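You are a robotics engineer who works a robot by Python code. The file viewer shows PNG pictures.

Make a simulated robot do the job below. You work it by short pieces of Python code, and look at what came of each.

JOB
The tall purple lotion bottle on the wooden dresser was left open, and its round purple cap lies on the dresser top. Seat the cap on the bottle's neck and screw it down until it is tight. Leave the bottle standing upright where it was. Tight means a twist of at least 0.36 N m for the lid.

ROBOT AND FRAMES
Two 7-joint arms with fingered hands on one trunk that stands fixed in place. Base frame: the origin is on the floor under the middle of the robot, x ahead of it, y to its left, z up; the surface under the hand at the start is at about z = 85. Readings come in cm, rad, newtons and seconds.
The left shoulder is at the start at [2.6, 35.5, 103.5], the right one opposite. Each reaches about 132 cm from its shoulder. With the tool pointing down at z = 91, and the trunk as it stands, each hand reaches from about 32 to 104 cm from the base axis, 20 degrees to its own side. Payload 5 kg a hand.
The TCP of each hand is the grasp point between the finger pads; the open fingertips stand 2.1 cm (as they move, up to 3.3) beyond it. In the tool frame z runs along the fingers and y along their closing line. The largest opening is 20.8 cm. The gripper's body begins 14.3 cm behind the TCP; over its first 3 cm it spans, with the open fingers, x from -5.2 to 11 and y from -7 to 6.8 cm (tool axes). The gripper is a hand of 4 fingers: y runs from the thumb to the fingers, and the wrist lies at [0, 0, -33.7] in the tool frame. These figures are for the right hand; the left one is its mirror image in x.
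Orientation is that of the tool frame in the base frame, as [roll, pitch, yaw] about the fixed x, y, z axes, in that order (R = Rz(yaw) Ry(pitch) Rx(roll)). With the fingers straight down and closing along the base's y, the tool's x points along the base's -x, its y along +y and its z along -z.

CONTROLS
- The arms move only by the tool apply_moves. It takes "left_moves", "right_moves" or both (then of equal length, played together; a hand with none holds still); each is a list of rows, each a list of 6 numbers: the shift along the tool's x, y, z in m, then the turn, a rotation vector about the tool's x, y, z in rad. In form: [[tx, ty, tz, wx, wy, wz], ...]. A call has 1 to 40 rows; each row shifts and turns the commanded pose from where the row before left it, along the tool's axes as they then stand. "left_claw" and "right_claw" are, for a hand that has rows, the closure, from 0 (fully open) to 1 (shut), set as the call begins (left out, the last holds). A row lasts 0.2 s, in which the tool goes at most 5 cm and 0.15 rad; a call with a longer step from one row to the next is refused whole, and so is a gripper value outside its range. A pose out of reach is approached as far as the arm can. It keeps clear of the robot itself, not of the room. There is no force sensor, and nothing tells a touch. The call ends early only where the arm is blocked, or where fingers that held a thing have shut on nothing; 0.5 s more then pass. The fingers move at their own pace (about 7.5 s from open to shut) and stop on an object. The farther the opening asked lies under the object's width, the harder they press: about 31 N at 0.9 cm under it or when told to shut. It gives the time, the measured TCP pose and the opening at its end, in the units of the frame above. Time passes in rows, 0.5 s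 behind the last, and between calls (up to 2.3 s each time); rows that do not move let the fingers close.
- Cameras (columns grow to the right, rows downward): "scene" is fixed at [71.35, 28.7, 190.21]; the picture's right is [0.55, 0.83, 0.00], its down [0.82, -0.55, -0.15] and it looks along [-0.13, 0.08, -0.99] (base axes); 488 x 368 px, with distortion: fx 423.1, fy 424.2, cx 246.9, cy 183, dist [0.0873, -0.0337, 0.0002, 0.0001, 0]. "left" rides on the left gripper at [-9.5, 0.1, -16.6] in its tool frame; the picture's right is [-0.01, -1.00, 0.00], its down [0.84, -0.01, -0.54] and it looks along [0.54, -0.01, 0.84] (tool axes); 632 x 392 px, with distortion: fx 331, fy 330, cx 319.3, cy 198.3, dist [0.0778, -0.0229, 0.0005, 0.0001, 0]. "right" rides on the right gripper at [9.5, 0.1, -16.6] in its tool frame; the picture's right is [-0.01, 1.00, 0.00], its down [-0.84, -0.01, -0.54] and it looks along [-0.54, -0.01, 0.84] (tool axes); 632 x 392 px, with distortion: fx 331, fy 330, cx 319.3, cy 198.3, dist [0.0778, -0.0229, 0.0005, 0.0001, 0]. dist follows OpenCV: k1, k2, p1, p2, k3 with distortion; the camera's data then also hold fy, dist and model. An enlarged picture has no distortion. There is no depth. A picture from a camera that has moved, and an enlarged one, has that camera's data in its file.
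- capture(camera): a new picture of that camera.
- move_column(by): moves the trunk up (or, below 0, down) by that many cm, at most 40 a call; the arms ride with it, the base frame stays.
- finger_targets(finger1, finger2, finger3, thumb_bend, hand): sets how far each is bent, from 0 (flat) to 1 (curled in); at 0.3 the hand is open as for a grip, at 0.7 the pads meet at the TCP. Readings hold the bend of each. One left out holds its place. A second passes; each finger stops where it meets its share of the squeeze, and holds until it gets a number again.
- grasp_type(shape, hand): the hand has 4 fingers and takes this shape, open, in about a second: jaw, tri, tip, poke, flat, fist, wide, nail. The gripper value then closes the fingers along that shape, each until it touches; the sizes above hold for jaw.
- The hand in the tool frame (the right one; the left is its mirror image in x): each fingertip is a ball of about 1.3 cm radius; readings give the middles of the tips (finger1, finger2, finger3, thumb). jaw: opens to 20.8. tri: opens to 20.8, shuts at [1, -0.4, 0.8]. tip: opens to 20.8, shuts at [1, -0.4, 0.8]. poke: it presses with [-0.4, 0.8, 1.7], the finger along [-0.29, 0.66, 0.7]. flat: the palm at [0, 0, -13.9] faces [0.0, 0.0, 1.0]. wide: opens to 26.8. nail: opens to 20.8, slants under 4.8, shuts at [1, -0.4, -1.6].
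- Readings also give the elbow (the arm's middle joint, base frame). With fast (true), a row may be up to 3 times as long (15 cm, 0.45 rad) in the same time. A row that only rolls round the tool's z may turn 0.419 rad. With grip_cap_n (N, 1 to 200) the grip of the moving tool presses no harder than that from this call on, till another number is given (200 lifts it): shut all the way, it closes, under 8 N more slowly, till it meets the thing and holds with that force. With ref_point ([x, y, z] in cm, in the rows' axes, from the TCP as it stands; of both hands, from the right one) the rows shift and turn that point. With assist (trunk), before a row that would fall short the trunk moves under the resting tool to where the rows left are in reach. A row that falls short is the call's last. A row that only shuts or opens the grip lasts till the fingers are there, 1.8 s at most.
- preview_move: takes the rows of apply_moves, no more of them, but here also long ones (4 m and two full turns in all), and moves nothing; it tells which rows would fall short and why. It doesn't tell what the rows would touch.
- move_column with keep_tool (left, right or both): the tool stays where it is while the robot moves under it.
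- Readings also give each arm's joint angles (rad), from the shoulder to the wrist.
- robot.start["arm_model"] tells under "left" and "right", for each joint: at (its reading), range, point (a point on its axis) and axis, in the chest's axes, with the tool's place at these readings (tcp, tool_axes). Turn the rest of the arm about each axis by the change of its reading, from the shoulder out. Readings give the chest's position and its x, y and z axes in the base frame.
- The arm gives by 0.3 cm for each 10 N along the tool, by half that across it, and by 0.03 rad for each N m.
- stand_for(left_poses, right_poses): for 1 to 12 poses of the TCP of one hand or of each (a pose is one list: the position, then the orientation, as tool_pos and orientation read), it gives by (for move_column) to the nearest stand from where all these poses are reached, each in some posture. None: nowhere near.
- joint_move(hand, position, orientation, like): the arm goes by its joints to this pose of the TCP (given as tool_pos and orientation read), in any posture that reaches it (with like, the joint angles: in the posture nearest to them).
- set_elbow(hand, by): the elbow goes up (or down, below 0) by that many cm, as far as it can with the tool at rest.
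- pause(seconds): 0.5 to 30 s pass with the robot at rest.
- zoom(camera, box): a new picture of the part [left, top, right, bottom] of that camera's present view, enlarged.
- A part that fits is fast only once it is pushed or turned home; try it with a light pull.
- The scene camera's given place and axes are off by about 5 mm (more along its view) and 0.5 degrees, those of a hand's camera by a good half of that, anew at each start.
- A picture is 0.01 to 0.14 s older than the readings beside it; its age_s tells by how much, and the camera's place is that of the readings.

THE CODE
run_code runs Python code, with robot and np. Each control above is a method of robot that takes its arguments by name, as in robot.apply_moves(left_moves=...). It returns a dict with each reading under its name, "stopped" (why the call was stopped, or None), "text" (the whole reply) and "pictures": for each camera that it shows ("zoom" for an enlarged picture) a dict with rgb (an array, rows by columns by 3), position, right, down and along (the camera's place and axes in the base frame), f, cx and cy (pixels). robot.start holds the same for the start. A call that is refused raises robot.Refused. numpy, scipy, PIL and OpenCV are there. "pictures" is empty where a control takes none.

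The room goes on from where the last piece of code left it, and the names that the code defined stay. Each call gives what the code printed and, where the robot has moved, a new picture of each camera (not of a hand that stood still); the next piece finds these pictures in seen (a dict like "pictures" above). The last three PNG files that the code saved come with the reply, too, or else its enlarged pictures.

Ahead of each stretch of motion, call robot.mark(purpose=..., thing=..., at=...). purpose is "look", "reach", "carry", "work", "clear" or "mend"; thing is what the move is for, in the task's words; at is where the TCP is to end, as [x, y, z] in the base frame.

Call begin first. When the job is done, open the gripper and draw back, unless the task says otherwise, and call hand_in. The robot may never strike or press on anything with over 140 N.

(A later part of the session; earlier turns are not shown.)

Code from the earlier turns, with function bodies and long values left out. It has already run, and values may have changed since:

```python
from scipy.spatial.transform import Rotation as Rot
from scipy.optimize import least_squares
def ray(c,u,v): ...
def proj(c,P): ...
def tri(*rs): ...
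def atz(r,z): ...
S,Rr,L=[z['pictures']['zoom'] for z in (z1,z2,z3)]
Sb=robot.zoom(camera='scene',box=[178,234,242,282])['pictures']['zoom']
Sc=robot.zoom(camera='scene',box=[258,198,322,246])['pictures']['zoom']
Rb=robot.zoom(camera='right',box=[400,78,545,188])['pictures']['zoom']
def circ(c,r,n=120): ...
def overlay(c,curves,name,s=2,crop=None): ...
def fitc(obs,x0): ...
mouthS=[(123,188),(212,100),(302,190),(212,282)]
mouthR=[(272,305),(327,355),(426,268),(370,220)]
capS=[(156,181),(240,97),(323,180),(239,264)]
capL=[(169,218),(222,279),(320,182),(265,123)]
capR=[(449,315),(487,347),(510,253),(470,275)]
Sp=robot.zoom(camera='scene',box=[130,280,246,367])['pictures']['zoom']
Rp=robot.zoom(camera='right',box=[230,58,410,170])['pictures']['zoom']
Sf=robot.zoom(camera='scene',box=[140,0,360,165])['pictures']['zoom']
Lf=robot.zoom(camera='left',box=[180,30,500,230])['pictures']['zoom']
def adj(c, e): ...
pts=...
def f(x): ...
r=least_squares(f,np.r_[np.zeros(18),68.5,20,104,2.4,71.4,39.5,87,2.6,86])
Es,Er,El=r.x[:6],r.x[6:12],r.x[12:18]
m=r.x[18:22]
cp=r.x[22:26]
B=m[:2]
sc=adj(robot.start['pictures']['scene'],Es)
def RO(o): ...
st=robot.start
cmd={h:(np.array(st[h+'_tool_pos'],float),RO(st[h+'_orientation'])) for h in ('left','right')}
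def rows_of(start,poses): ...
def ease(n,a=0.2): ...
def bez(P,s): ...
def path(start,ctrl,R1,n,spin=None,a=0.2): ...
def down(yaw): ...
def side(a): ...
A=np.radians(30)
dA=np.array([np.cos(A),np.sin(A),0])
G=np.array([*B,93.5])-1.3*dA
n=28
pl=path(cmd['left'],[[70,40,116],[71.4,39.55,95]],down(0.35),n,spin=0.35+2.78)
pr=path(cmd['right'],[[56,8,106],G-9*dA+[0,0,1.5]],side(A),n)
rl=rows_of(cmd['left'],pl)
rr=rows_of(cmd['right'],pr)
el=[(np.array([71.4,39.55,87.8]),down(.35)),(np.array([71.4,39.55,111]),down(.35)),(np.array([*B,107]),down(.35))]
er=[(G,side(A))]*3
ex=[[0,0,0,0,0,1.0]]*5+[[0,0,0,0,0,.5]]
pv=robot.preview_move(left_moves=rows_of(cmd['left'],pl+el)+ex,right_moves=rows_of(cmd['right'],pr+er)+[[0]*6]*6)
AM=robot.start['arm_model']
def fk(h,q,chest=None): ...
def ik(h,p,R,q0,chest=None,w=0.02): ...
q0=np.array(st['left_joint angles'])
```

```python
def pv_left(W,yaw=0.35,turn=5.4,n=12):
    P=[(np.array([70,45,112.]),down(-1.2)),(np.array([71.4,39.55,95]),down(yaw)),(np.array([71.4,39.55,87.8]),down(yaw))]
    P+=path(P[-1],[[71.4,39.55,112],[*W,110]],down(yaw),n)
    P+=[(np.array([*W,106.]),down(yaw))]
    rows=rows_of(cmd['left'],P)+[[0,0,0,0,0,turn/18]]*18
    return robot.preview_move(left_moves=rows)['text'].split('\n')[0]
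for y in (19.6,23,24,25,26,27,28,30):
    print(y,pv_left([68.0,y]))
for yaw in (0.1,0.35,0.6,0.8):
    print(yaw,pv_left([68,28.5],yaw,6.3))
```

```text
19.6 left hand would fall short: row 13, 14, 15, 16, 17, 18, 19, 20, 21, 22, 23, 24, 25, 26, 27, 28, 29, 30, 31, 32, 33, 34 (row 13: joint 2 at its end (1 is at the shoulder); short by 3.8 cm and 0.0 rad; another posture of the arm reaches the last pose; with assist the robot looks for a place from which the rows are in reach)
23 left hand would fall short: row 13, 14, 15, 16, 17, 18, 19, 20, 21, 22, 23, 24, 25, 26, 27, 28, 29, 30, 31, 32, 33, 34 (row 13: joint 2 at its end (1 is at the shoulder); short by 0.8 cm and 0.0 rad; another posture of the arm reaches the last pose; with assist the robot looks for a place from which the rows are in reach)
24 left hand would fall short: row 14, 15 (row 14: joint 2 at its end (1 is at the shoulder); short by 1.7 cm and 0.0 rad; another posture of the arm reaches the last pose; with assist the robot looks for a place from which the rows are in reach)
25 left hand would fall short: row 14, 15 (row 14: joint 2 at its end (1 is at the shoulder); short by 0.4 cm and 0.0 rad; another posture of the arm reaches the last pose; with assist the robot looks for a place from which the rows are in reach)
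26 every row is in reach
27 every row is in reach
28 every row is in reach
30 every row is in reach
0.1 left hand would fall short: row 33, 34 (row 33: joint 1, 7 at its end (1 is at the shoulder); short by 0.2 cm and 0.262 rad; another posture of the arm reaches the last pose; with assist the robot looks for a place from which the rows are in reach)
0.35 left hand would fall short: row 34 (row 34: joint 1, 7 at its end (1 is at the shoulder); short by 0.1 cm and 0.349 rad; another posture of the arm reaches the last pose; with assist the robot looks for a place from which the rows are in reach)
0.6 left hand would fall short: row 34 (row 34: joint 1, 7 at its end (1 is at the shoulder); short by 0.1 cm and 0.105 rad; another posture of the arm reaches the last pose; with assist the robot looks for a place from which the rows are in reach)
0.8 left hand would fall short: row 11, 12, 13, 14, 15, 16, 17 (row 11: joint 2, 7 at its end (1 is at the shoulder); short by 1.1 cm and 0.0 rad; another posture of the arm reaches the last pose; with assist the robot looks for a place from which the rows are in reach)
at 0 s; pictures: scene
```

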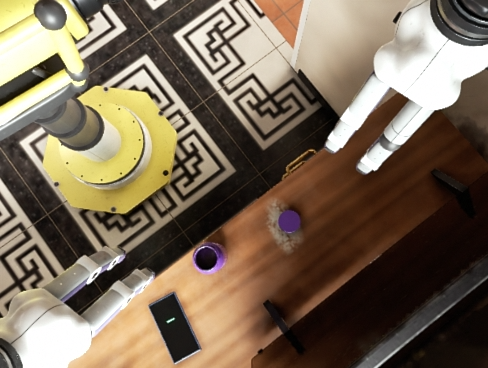

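```python
log=[]
def go(left=None,right=None,show=True,**kw):
    global last
    a={}
    if left is not None:a['left_moves']=rows_of(cmd['left'],left)
    if right is not None:a['right_moves']=rows_of(cmd['right'],right)
    r=robot.apply_moves(**a,**kw);last=r;log.append(r)
    for h,P in(('left',left),('right',right)):
        if P is not None:
            cmd[h]=(np.array(P[-1][0],float),P[-1][1])
    if r['stopped']:print('STOPPED',r['stopped'])
    if show:print(r['text'])
    return r
def err(r,h):
    return np.array(r[h+'_tool_pos'])-cmd[h][0],(RO(r[h+'_orientation'])*cmd[h][1].inv()).as_rotvec()
W=np.array([68.0,28.0]);GW=np.array([*W,93.5])-1.3*dA
print(robot.preview_move(right_moves=rows_of(cmd['right'],pr+[(G,side(A)),(GW,side(A))]))['text'])
robot.mark(purpose='reach',thing='round purple cap (left hand) and lotion bottle (right hand)',at=[71.4,39.55,87.8])
r=go(pl,pr,left_claw=0.72,right_claw=0.48)
print(err(r,'left'),err(r,'right'),r['pictures'].keys())
```

```text
every row is in reach
right fingertips at the last pose, as now bent (base frame): [[61.9, 37.8, 90.5], [61.9, 37.8, 96.3], [73.5, 17.7, 96.3], [73.5, 17.6, 90.5]]
time: 6.1
left_tool_pos: [71.52, 39.63, 94.76]
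left_orientation: [-3.14, -0.001, 0.351]
left_width: 5.75
left_shape: jaw
left_bend: [0.59, 0.59, 0.59, 0.59]
left_fingertips: [[-2.89, 4.21, 0.8], [2.94, 4.29, 0.82], [2.9, -4.19, 0.82], [-2.94, -4.18, 0.8]]
left_joint angles: [-0.726, 2.456, 0.852, 1.606, -0.97, 1.452, 2.576]
left_elbow: [32.47, 65.55, 132.4]
right_tool_pos: [59.41, 14.32, 94.81]
right_orientation: [2.059, 1.566, 2.58]
right_width: 10.68
right_shape: jaw
right_bend: [0.49, 0.49, 0.5, 0.49]
right_fingertips: [[2.96, 6.63, 0.73], [-2.96, 6.54, 0.77], [-2.83, -6.64, 0.79], [2.92, -6.73, 0.82]]
right_joint angles: [1.983, 0.075, -2.058, 2.368, 0.031, -1.665, 0.595]
right_elbow: [50.06, -35.94, 121.31]
left joints allow a turn about the tool's z of: [5.585, -0.524]
right joints allow a turn about the tool's z of: [4.538, -1.047]
trunk travel left (down, up): [-41.3, 20.8]
chest position: [0.62, 0.05, 103.51]
chest axes: [[0.9998, 0.0001, -0.022], [-0.0001, 1.0, 0.0001], [0.022, -0.0001, 0.9998]]
(array([ 0.12,  0.08, -0.24]), array([ 0.002, -0.   ,  0.001])) (array([ 0.039, -0.13 , -0.19 ]), array([ 0.003,  0.004, -0.003])) dict_keys([])
at 6 s; pictures: scene, right, left
```

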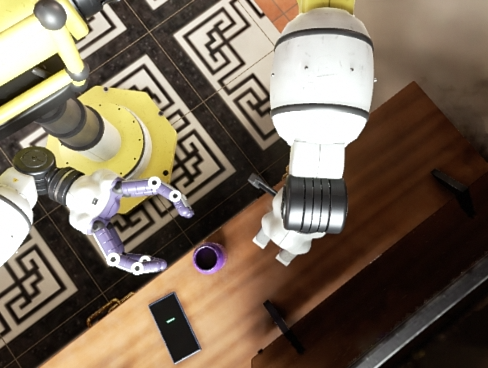

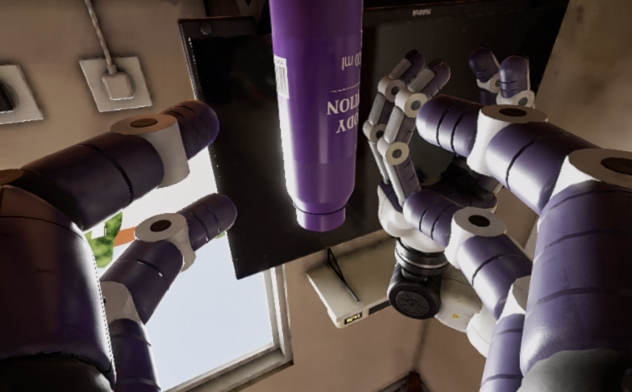

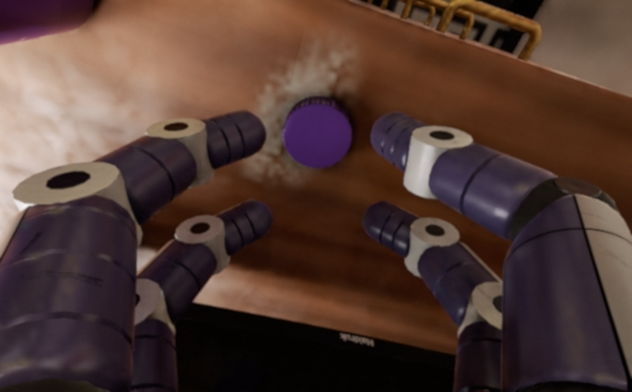

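```python
L1=robot.zoom(camera='left',box=[248,88,388,176])['pictures']['zoom']
R1=robot.zoom(camera='right',box=[250,155,390,243])['pictures']['zoom']
R1f=seen['right'];L1f=seen['left']
overlay(adj(L1,El),[circ(cp[:3],cp[3],60),circ(cp[:3]-[0,0,1.7],2.75,60)],'a.png')
overlay(adj(R1,Er),[circ(m[:3],m[3],60),circ([*B,m[2]-1.8],2.7,60),circ([*B,101],3.2,60)],'b.png')
overlay(adj(R1f,Er),[circ(m[:3],m[3],60),circ([*B,96.4],3.2,60),circ([*B,90.6],3.2,60),circ([*B,86],3.2,60)],'c.png')
```

```text
at 6 s; pictures: a.png, b.png, c.png
```

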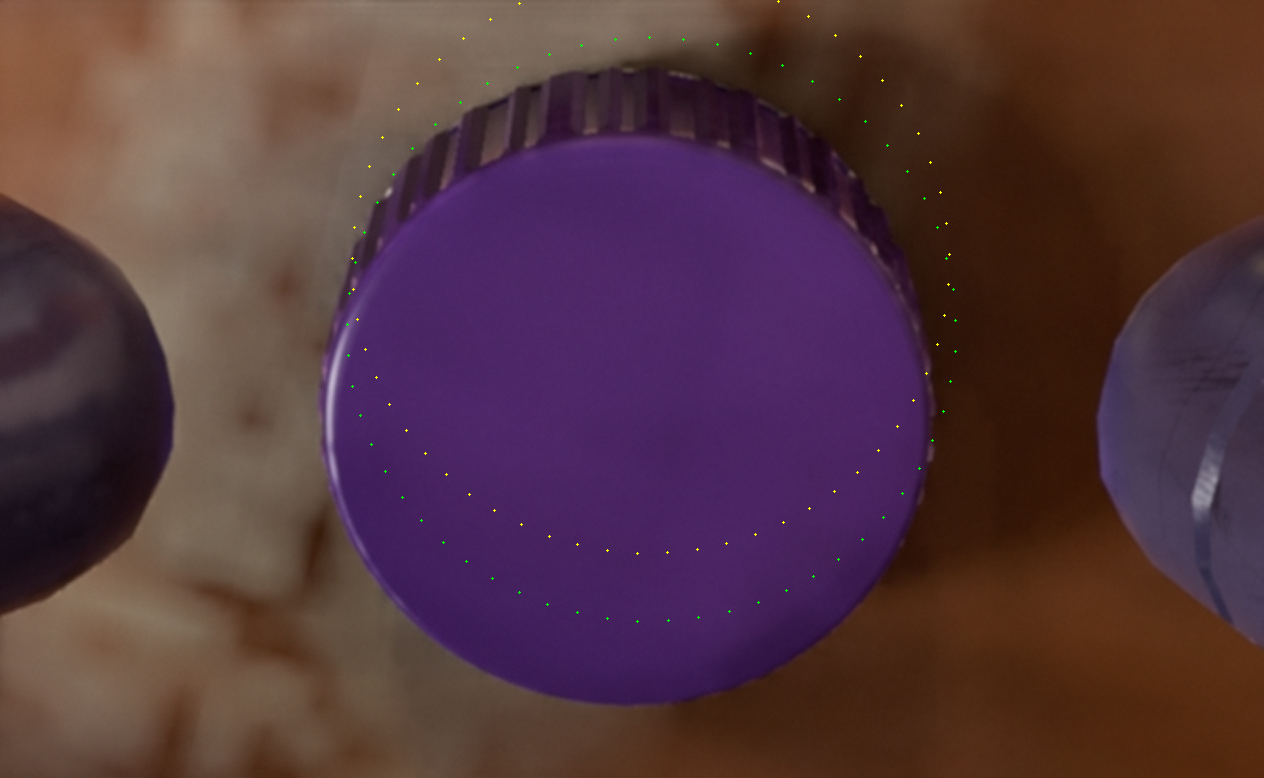

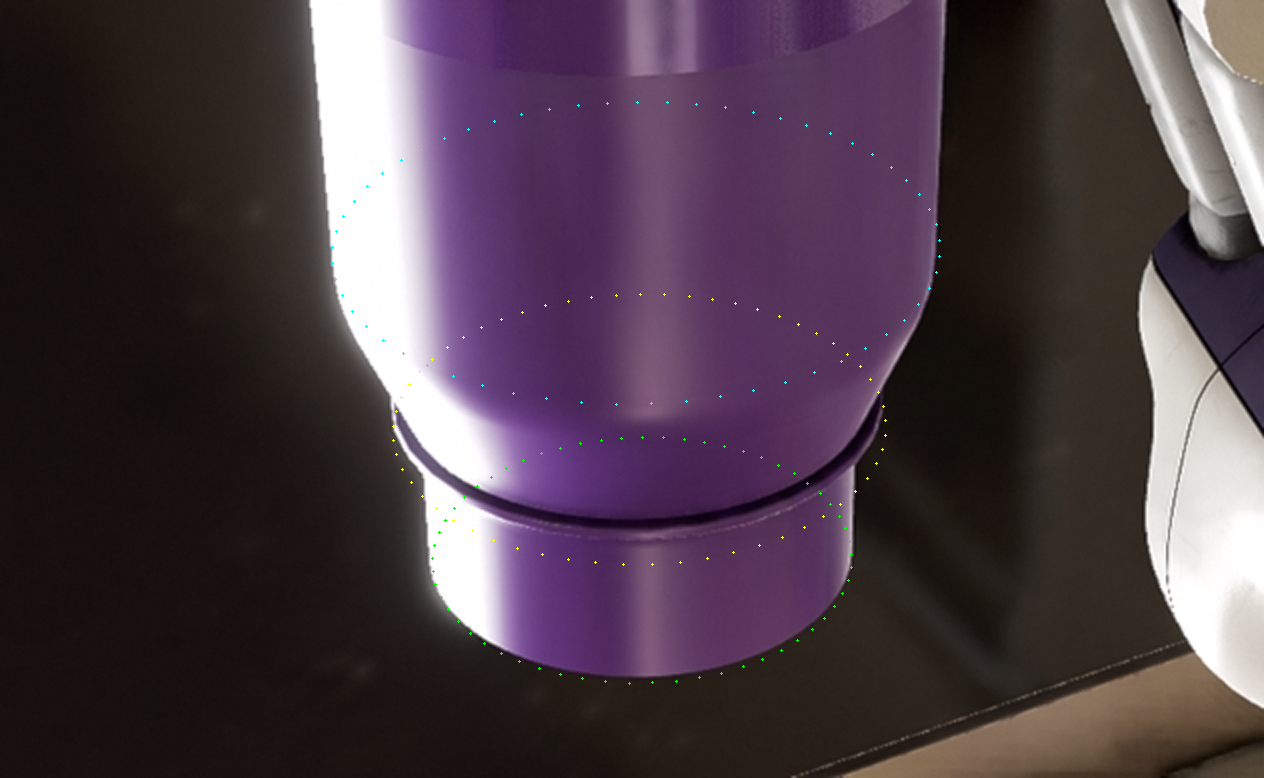

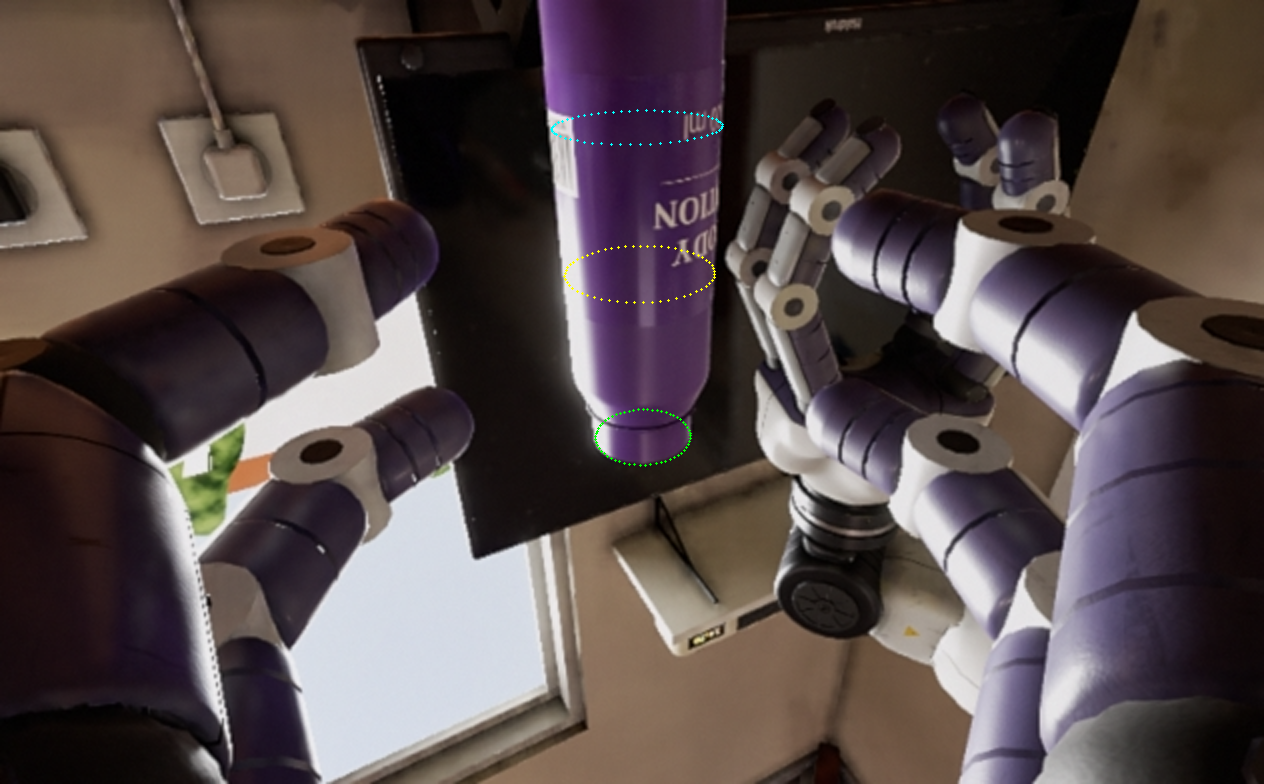

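```python
L1t=robot.zoom(camera='left',box=[190,85,450,265])['pictures']['zoom']
R1t=robot.zoom(camera='right',box=[150,70,490,270])['pictures']['zoom']
def sph(c,P,r=1.3,n=50):
    d=P-c['position'];D=np.linalg.norm(d);d=d/D;u=np.cross(d,c['down']);u/=np.linalg.norm(u);v=np.cross(d,u);t=np.linspace(0,2*np.pi,n)[:,None]
    return P+r/np.sqrt(1-(r/D)**2)*(np.cos(t)*u+np.sin(t)*v)
def tips(r,h): return np.array(r[h+'_tool_pos'])+RO(r[h+'_orientation']).apply(r[h+'_fingertips'])
r1=r
overlay(L1t,[sph(L1t,p) for p in tips(r,'left')],'a.png')
overlay(R1t,[sph(R1t,p) for p in tips(r,'right')]+[sph(R1t,p) for p in tips(r,'left')],'b.png')
R1l=robot.zoom(camera='right',box=[370,30,550,140])['pictures']['zoom']
overlay(R1l,[sph(R1l,p) for p in tips(r,'left')],'c.png')
print(RO(r['left_orientation']).inv().apply(L1t['position']-r['left_tool_pos']))
```

```text
[ -9.426   0.169 -16.63 ]
at 6 s; pictures: a.png, b.png, c.png
```

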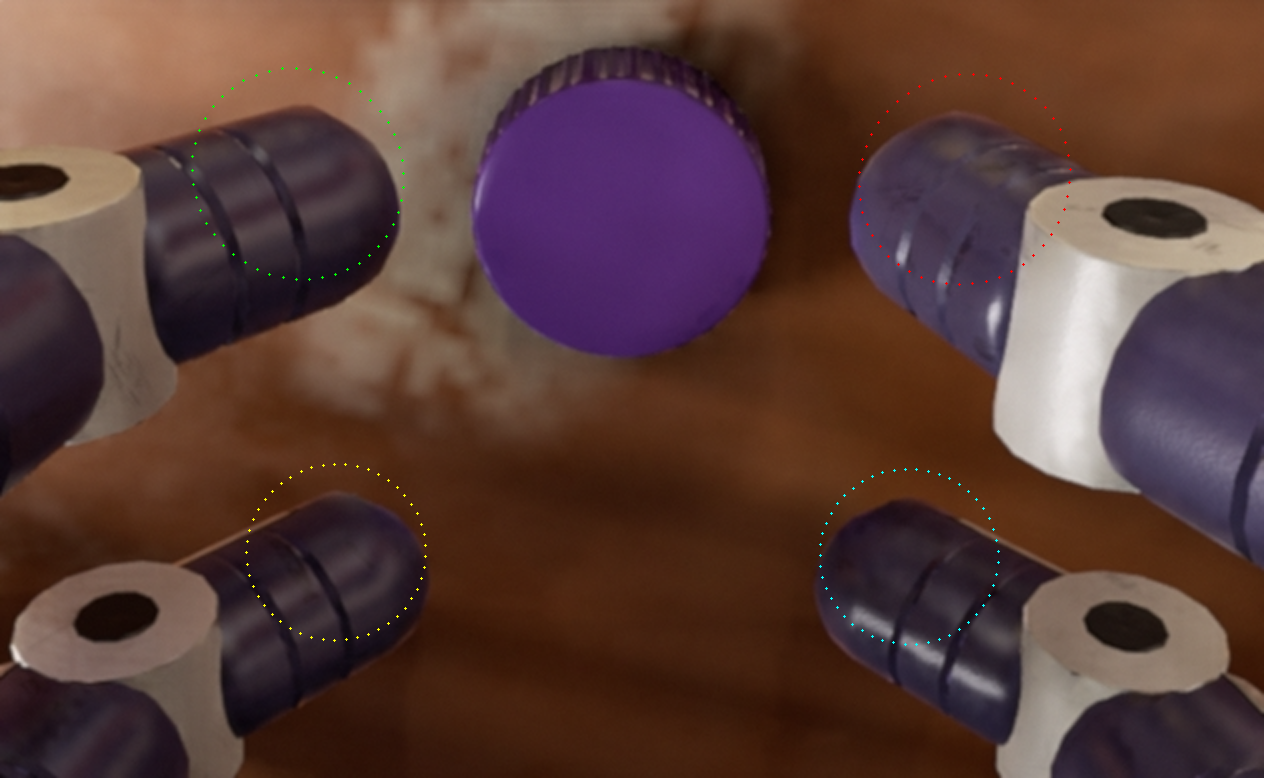

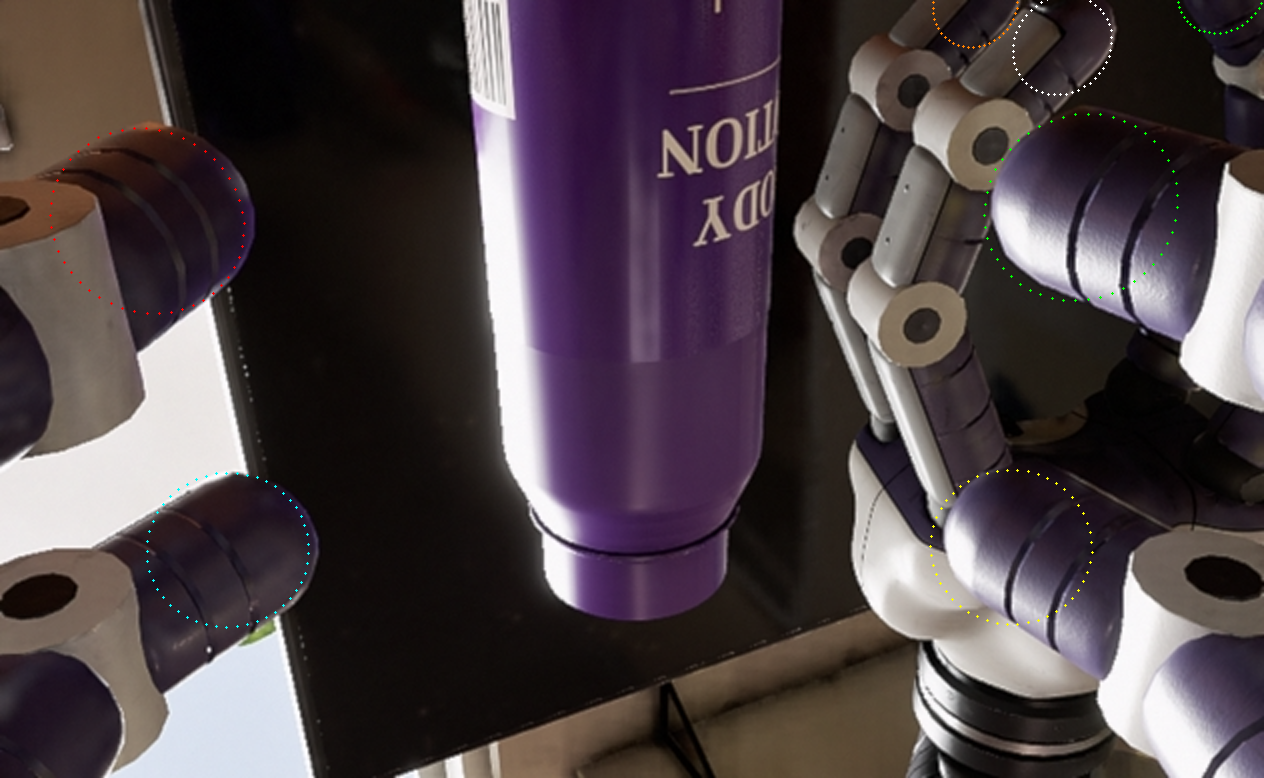

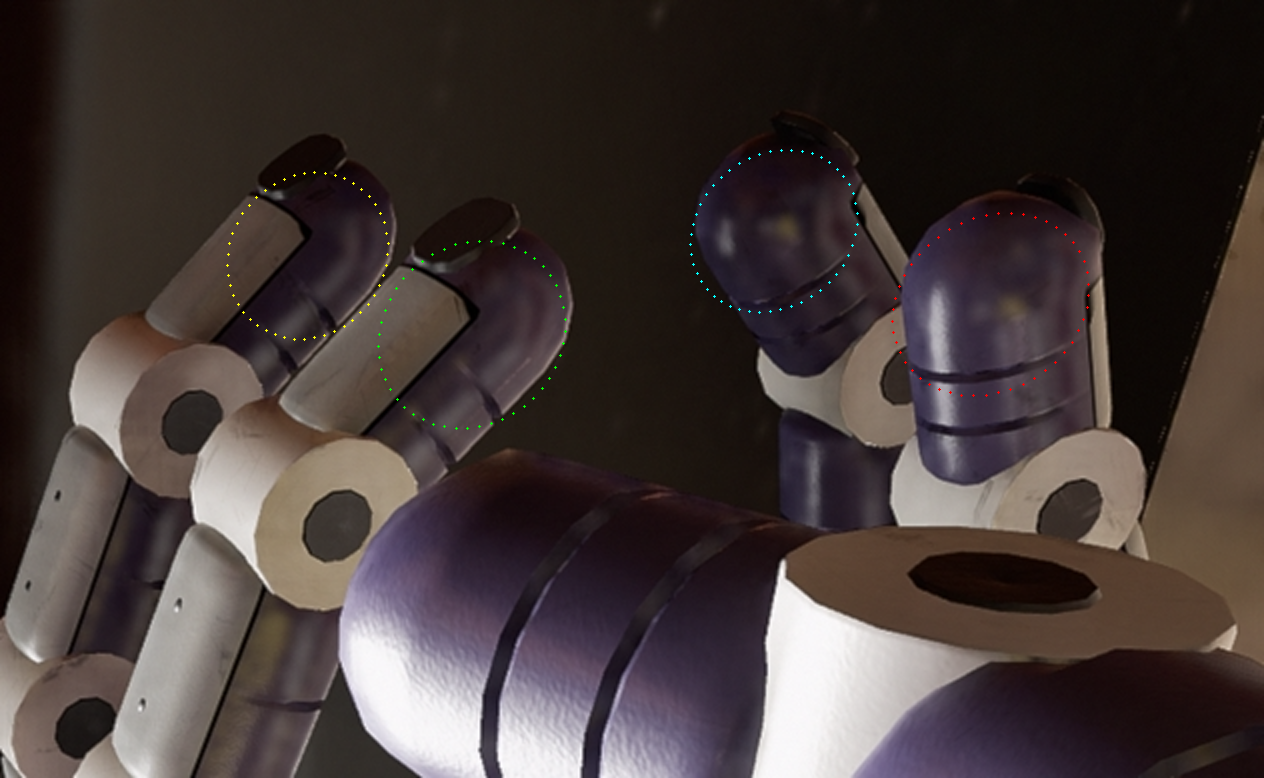

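```python
h2=lambda P:[((u+.5)/2-.5,(v+.5)/2-.5) for u,v in P]
capL1=h2([(325,420),(630,133),(930,420),(632,705),(400,609),(850,615),(430,200),(830,205)])
capL1b=h2([(630,68),(480,107),(780,108)])
mouthR1=h2([(640,677),(500,645),(780,645),(432,580),(850,572)])
tl=tips(r1,'left');tr=tips(r1,'right')
known=[('l1',L1t,tl[i],uv) for i,uv in enumerate(h2([(297,208),(340,580),(905,586),(955,215)]))]
known+=[('r1',R1t,tr[i],uv) for i,uv in enumerate(h2([(1088,200),(1023,546),(239,549),(161,216)]))]
known+=[('r1',R1l,tl[i],uv) for i,uv in enumerate(h2([(480,320),(316,243),(778,213),(997,284)]))]
def f(x):
    E={'s':x[0:6],'r':x[6:12],'l':x[12:18]};m=x[18:22];cp=x[22:26];zp=x[26];out=[]
    out+=list(E['s'][:3]/[.4,.4,.7])+list(E['s'][3:]/.007)
    for k in 'rl': out+=list(E[k][:3]/.25)+list(E[k][3:]/.005)
    N=x[27:51].reshape(4,6)
    out+=list((N/[.06,.06,.06,.002,.002,.002]).ravel())
    E['r1']=E['r']+N[0];E['l1']=E['l']+N[1];E['r']=E['r']+N[2];E['l']=E['l']+N[3]
    for ob,t in pts:
        z=zp if t=='ph' else 0
        P=[atz(ray(adj(c,E[k]),*uv),z) for k,c,uv in ob]
        out+=list((P[0]-P[1])[:2]/(0.1 if t=='ph' else .3))
    for q,obs in ((m,[('s',Sb,mouthS),('r',Rb,mouthR),('r1',R1,mouthR1)]),(cp,[('s',Sc,capS),('l',L,capL),('r',Rb,capR),('l1',L1,capL1)]),(np.r_[cp[:2],x[51],cp[3]+.06],[('l1',L1,capL1b)])):
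        for k,c,pp in obs:
            for uv in pp:
                p=atz(ray(adj(c,E[k]),*uv),q[2]);out.append((np.hypot(*(p[:2]-q[:2]))-q[3])/.04)
    for k,c,P,uv in known:
        o,d=ray(adj(c,E[k]),*uv);out+=list(np.cross(P-o,d)/.12)
    return out
s=least_squares(f,np.r_[np.zeros(18),m,cp,86,np.zeros(24),85])
print(s.x[:18].reshape(3,6),s.x[18:27],s.x[51],s.cost)
print(np.sqrt(np.diag(np.linalg.inv(s.jac.T@s.jac)))[18:27])
Es,Er,El=s.x[:6],s.x[6:12],s.x[12:18];m=s.x[18:22];cp=s.x[22:26];B=m[:2].copy();zt=s.x[51]
```

```text
[[-0.303  0.026 -0.725 -0.005 -0.008  0.002]
 [-0.115  0.002  0.053 -0.004 -0.001  0.003]
 [ 0.097 -0.301 -0.085  0.003 -0.003  0.002]] [ 68.493  19.577 105.146   2.38   71.714  39.599  86.801   2.664  85.506] 85.0753053388613 12.29749930870162
[0.05  0.057 0.077 0.014 0.063 0.054 0.157 0.014 0.281]
at 6 s; pictures: none, as the robot has not moved
```

```python
offL=np.array([0.10,0.06,-0.22]);offR=np.array([0.04,-0.11,-0.17])
G=np.array([*B,93.5])-0.6*dA
n=9
PL=np.array([cp[0],cp[1],87.35])-offL
pl=path(cmd['left'],[PL+[0,0,3],PL],down(.35),n,a=.4)
pr=path(cmd['right'],[G-offR-3*dA,G-offR],side(A),n,a=.4)
r=go(pl,pr,left_claw=0.77,right_claw=0.61)
print(err(r,'left'),err(r,'right'))
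```

```text
time: 8.4
left_tool_pos: [71.7, 39.7, 87.27]
left_orientation: [-3.14, -0.002, 0.351]
left_width: 4.85
left_shape: jaw
left_bend: [0.61, 0.61, 0.61, 0.61]
left_fingertips: [[-2.84, 3.55, 0.78], [2.86, 3.58, 0.77], [2.9, -3.63, 0.78], [-2.9, -3.72, 0.75]]
left_joint angles: [-0.785, 2.442, 0.81, 1.669, -1.025, 1.342, 2.604]
left_elbow: [33.88, 66.26, 129.47]
right_tool_pos: [68.11, 19.26, 93.67]
right_orientation: [2.248, 1.568, 2.77]
right_width: 8.07
right_shape: jaw
right_bend: [0.54, 0.54, 0.55, 0.54]
right_fingertips: [[2.94, 5.3, 0.71], [-2.93, 5.33, 0.84], [-2.85, -5.3, 0.78], [2.84, -5.37, 0.81]]
right_joint angles: [1.951, 0.052, -2.077, 2.147, 0.007, -1.477, 0.599]
right_elbow: [51.26, -34.75, 119.59]
left joints allow a turn about the tool's z of: [5.585, -0.524]
right joints allow a turn about the tool's z of: [4.363, -1.047]
trunk travel left (down, up): [-41.3, 20.8]
chest position: [0.58, 0.09, 103.43]
chest axes: [[0.9998, 0.0, -0.0217], [0.0, 1.0, -0.0001], [0.0217, 0.0001, 0.9998]]
(array([ 0.086,  0.161, -0.3  ]), array([ 0.002, -0.001,  0.001])) (array([ 0.177, -0.127,  0.   ]), array([ 0.001,  0.003, -0.002]))
at 8 s; pictures: scene, right, left
```

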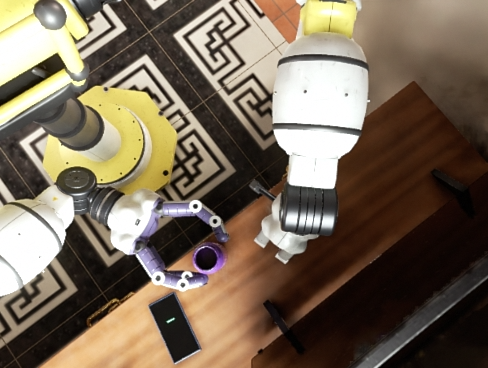

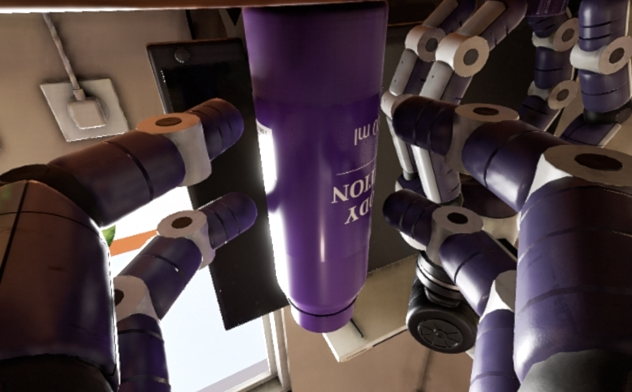

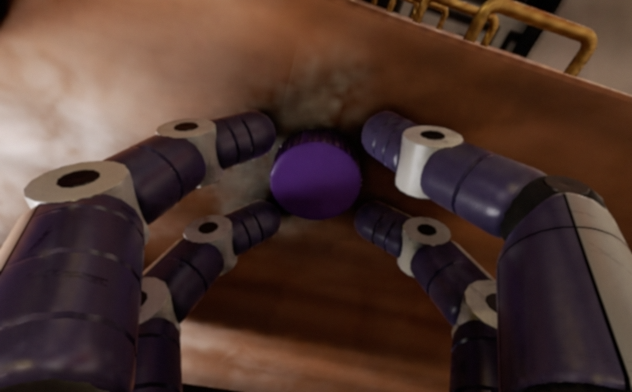

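```python
r2=r
L2=robot.zoom(camera='left',box=[206,100,426,250])['pictures']['zoom']
R2=robot.zoom(camera='right',box=[440,0,632,70])['pictures']['zoom']
R2n=robot.zoom(camera='right',box=[250,260,390,348])['pictures']['zoom']
c=adj(L2,El)
overlay(c,[circ(cp[:3],cp[3],60),circ([*cp[:2],zt],2.72,60)]+[sph(c,p) for p in tips(r,'left')],'a.png')
c=adj(R2,Er)
overlay(c,[circ(cp[:3],cp[3],60),circ([*cp[:2],zt],2.72,60)]+[sph(c,p) for p in tips(r,'left')],'b.png')
overlay(adj(R2n,Er),[circ(m[:3],m[3],60),circ([*B,m[2]-2.1],2.65,60)],'c.png')
```

```text
at 8 s; pictures: a.png, b.png, c.png
```

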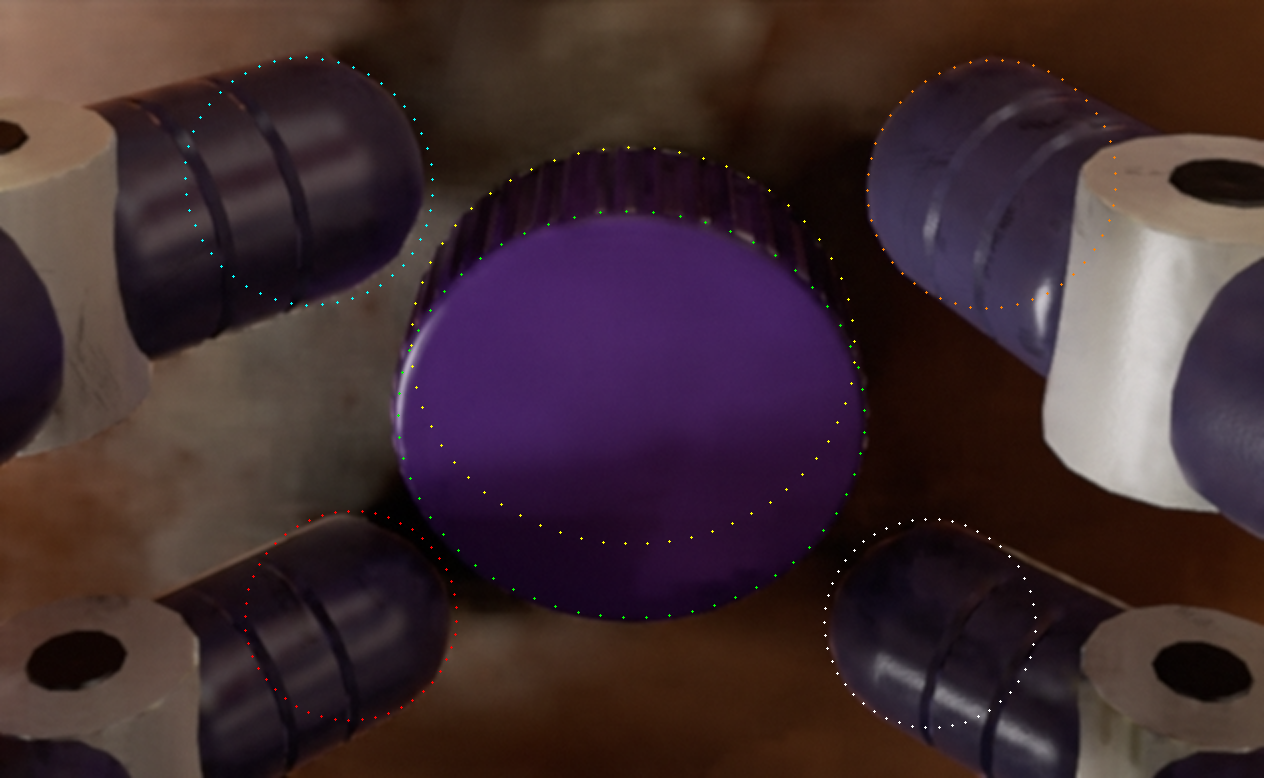

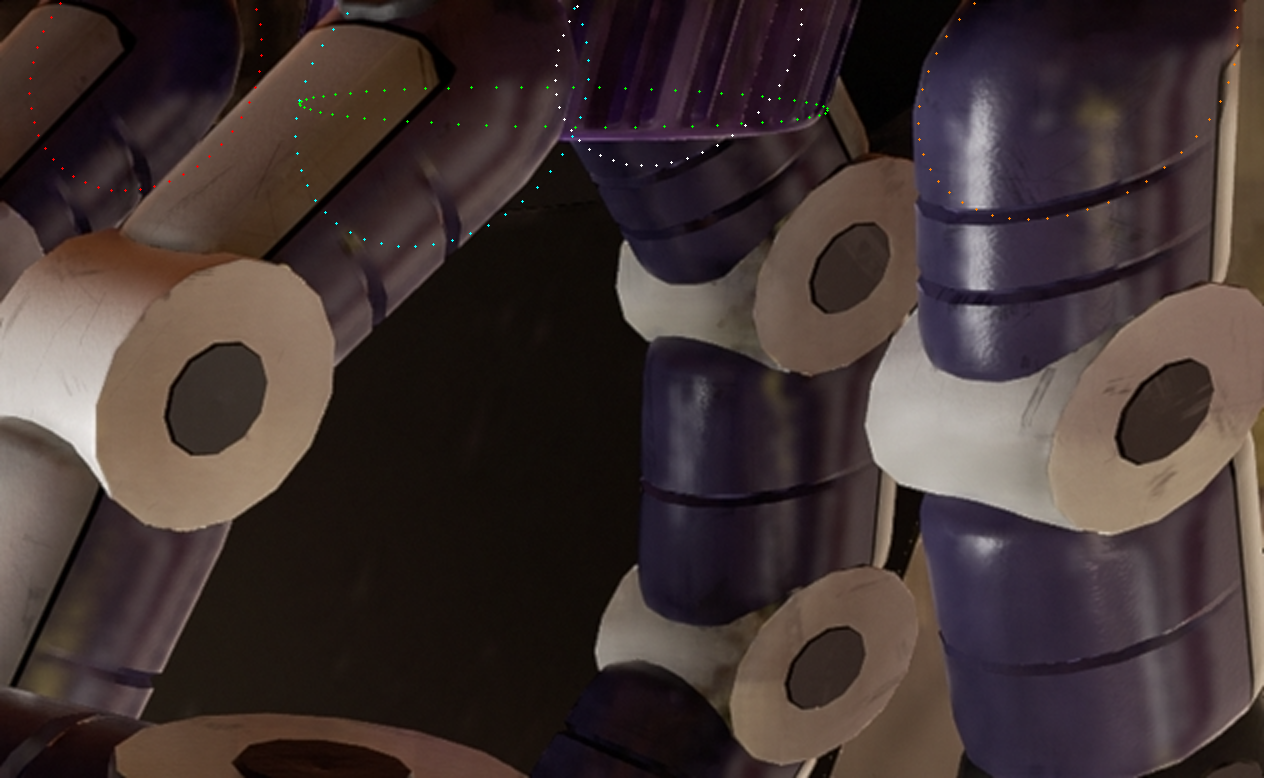

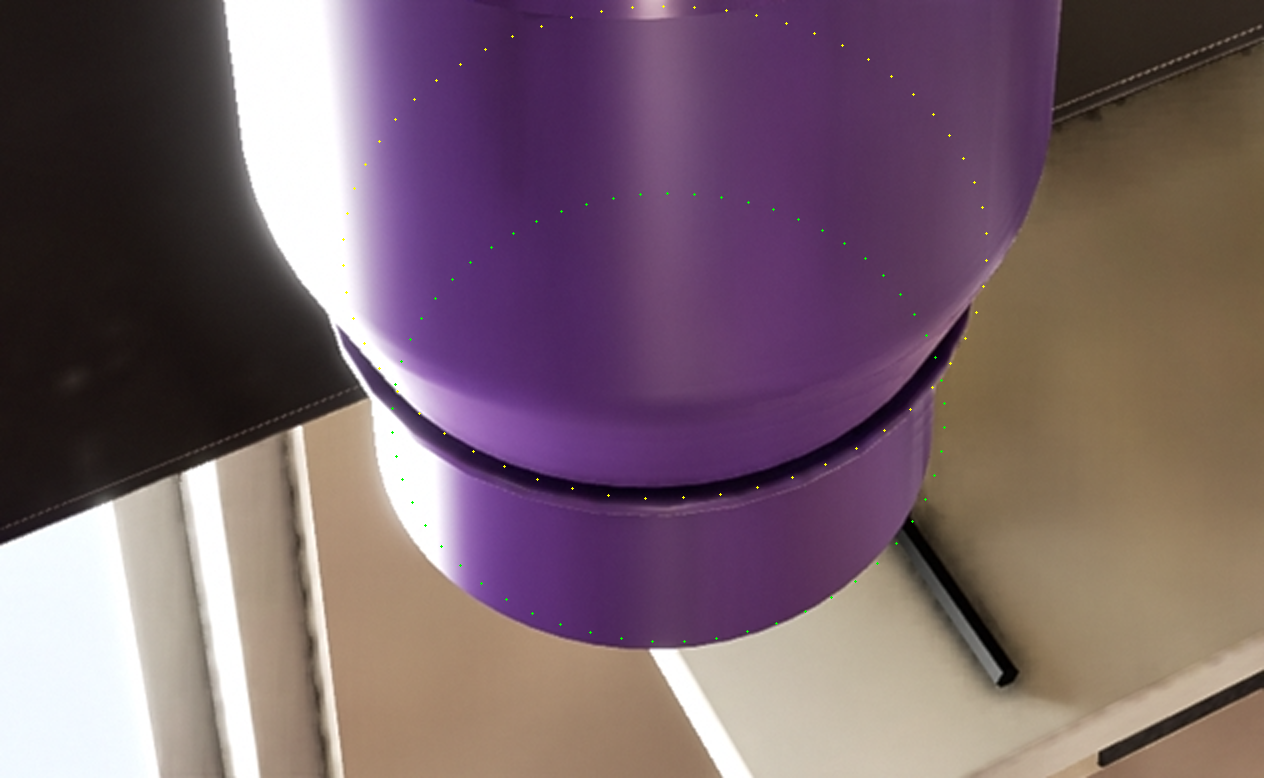

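```python
def hold(h,n): return [cmd[h]]*n
def lin(h,d,n,spin=0,a=.3):
    p,R=cmd[h];return [(p+np.array(d)*s,Rot.from_rotvec([0,0,spin*s])*R) for s in ease(n,a)]
pl=lin('left',[0,-0.05,-0.1],2);pl+=pl[-1:]*4
pr=lin('right',[-0.05,-0.08,0],2);pr+=pr[-1:]*4
r=go(pl,pr,left_claw=1.0,right_claw=1.0,grip_cap_n=18)
print(err(r,'left'),err(r,'right'))
r3=r
L3=robot.zoom(camera='left',box=[206,100,426,250])['pictures']['zoom']
R3n=robot.zoom(camera='right',box=[250,260,390,348])['pictures']['zoom']
c=adj(L3,El)
overlay(c,[circ(cp[:3],cp[3],60),circ([*cp[:2],zt],2.72,60)]+[sph(c,p) for p in tips(r,'left')],'a.png')
overlay(adj(R3n,Er),[circ(m[:3],m[3],60),circ([*B,m[2]-2.1],2.65,60)],'c.png')
```

```text
time: 11.1
left_tool_pos: [71.75, 39.63, 87.28]
left_orientation: [-3.14, -0.001, 0.351]
left_width: 2.21
left_shape: jaw
left_bend: [0.67, 0.67, 0.67, 0.66]
left_fingertips: [[-2.87, 2.29, 0.65], [2.92, 2.25, 0.7], [2.88, -2.07, 0.64], [-2.98, -2.22, 0.76]]
left_joint angles: [-0.787, 2.443, 0.81, 1.667, -1.023, 1.34, 2.604]
left_elbow: [33.78, 66.23, 130.15]
right_tool_pos: [67.91, 19.26, 93.68]
right_orientation: [2.59, 1.567, 3.112]
right_width: 5.82
right_shape: jaw
right_bend: [0.59, 0.59, 0.59, 0.59]
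right_fingertips: [[2.87, 4.07, 0.7], [-2.94, 4.22, 0.8], [-2.85, -4.14, 0.83], [2.94, -4.14, 0.83]]
right_joint angles: [1.953, 0.052, -2.077, 2.149, 0.009, -1.477, 0.597]
right_elbow: [51.26, -34.75, 119.59]
left joints allow a turn about the tool's z of: [5.585, -0.524]
right joints allow a turn about the tool's z of: [4.363, -1.047]
trunk travel left (down, up): [-41.3, 20.8]
chest position: [0.58, 0.08, 103.43]
chest axes: [[0.9998, 0.0, -0.0217], [0.0, 1.0, 0.0], [0.0217, 0.0, 0.9998]]
(array([ 0.136,  0.141, -0.19 ]), array([ 0.002, -0.   ,  0.001])) (array([ 0.027, -0.047,  0.01 ]), array([ 0.   ,  0.004, -0.002]))
at 11 s; pictures: scene, right, left, a.png, c.png
```

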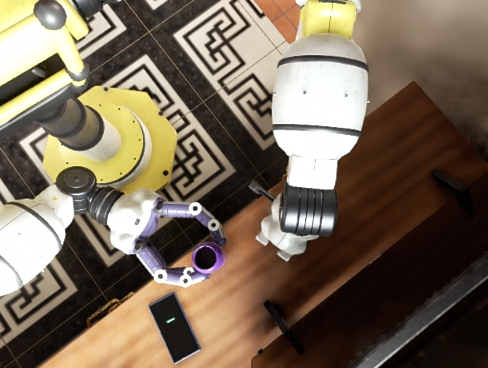

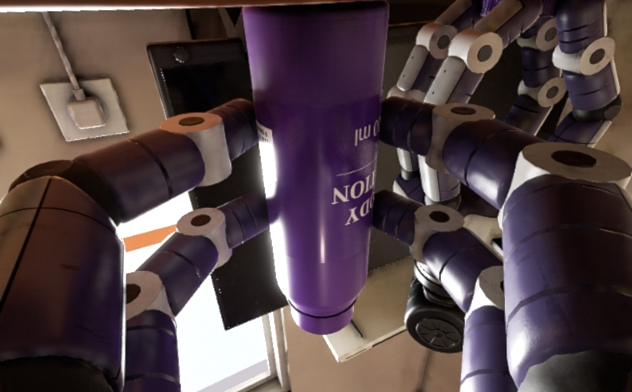

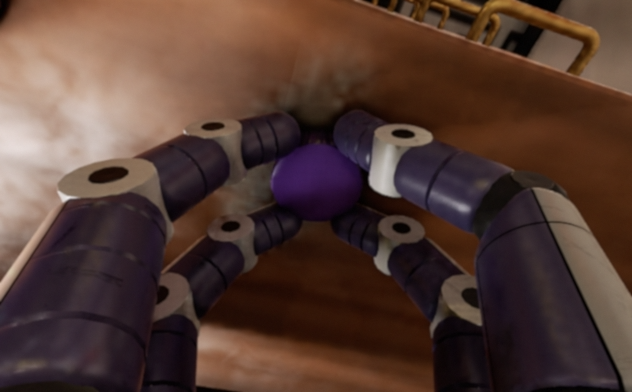

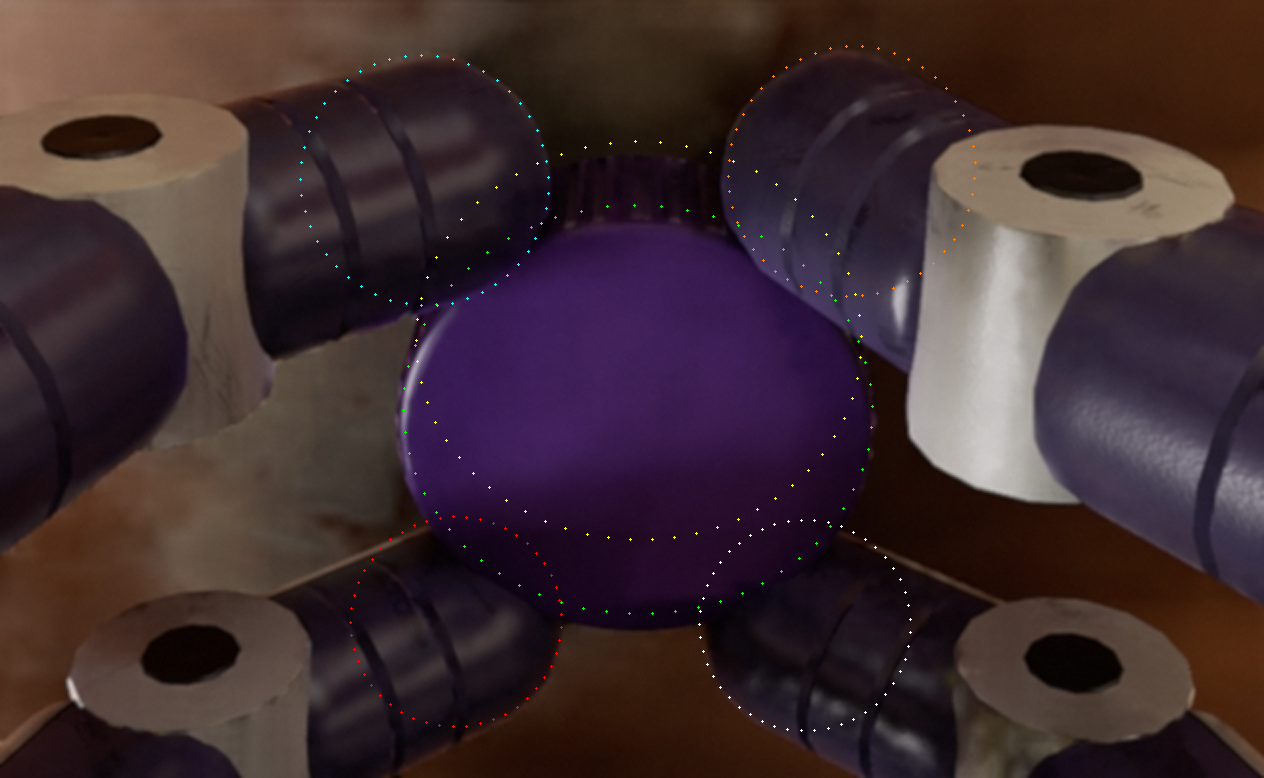

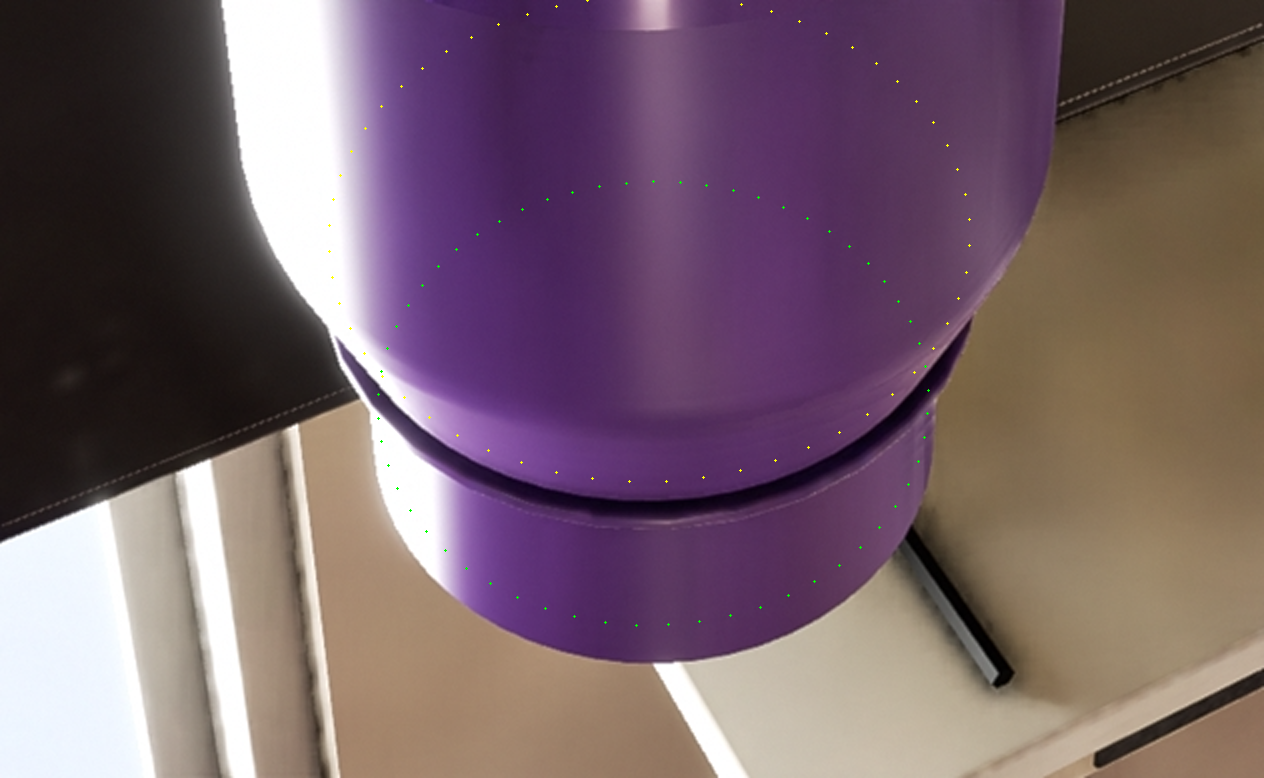

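```python
home_R=cmd['right']
W=np.array([68.5,28.0])
n=24
offL=np.array([0.11,0.11,-0.25])
T=np.array([*W,109.2])-offL
p0=cmd['left'][0]
pl=path(cmd['left'],[p0+[0,0,14],np.r_[p0[:2],114],T+[0,2,1.5],T],down(.35),n,a=.3)
d=np.r_[W-B,0];q0=cmd['right'][0]
pr=hold('right',8)+path(cmd['right'],[q0+[0,0,1.0],q0+d+[0,0,1.0],q0+d],side(A),14,a=.3);pr+=pr[-1:]*2
for (p,_),(q,_) in zip(pl,pr):
    b=B+(q-q0)[:2];print(np.round([np.hypot(*(p[:2]-b)),p[2]-.25-2.1-(105.15+q[2]-q0[2])],1),end=' ')
pv=robot.preview_move(left_moves=rows_of(cmd['left'],pl),right_moves=rows_of(cmd['right'],pr))['text'];print(pv)
if pv.startswith('every'):
    robot.mark(purpose='carry',thing='round purple cap',at=[68.5,28.0,106.2])
    r=go(pl,pr)
    print(err(r,'left'),err(r,'right'))
```

```text
[ 20.2 -19.8] [ 20.2 -19.1] [ 20.2 -18. ] [ 20.1 -16.4] [ 20.1 -14.4] [ 20.  -12.1] [19.9 -9.5] [19.6 -6.8] [19.1 -4.5] [18.5 -2.6] [17.5 -1. ] [16.1  0.2] [14.2  1.1] [11.9  1.7] [9.5 2.1] [7.  2.4] [4.7 2.4] [2.7 2.4] [1.4 2.3] [0.7 2.2] [0.3 2.1] [0.1 2.1] [0.1 2. ] [0.2 2. ] every row is in reach
left fingertips at the last pose, as now bent (base frame): [[66.5, 24.8, 108.6], [71.9, 26.9, 108.6], [70.4, 30.9, 108.6], [64.9, 28.9, 108.6]]
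right fingertips at the last pose, as now bent (base frame): [[66.6, 31.7, 90.7], [66.5, 31.8, 96.5], [70.7, 24.6, 96.5], [70.7, 24.6, 90.7]]
time: 16.4
left_tool_pos: [68.55, 27.97, 109.21]
left_orientation: [3.141, 0.001, 0.351]
left_width: 2.24
left_shape: jaw
left_bend: [0.67, 0.67, 0.68, 0.66]
left_fingertips: [[-2.9, 2.24, 0.76], [2.92, 2.25, 0.7], [2.92, -1.98, 0.63], [-3.01, -2.03, 0.69]]
left_joint angles: [-0.794, 2.56, 1.237, 1.489, -0.965, 1.735, 2.773]
left_elbow: [35.78, 60.86, 133.24]
right_tool_pos: [67.96, 27.72, 93.55]
right_orientation: [2.48, 1.567, 3.002]
right_width: 5.83
right_shape: jaw
right_bend: [0.59, 0.59, 0.59, 0.59]
right_fingertips: [[2.87, 4.07, 0.7], [-2.87, 4.14, 0.77], [-2.85, -4.14, 0.83], [3.0, -4.1, 0.82]]
right_joint angles: [1.929, -0.094, -2.025, 1.993, 0.077, -1.463, 0.574]
right_elbow: [50.84, -27.42, 118.67]
left joints allow a turn about the tool's z of: [5.934, -0.175]
right joints allow a turn about the tool's z of: [4.189, -0.524]
trunk travel left (down, up): [-41.3, 20.8]
chest position: [0.6, 0.08, 103.41]
chest axes: [[0.9998, 0.0, -0.022], [0.0, 1.0, 0.0], [0.022, 0.0, 0.9998]]
(array([ 0.16,  0.08, -0.24]), array([-0.001,  0.001,  0.001])) (array([ 0.07, -0.01, -0.12]), array([ 0.001,  0.004, -0.002]))
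at 16 s; pictures: scene, right, left
```

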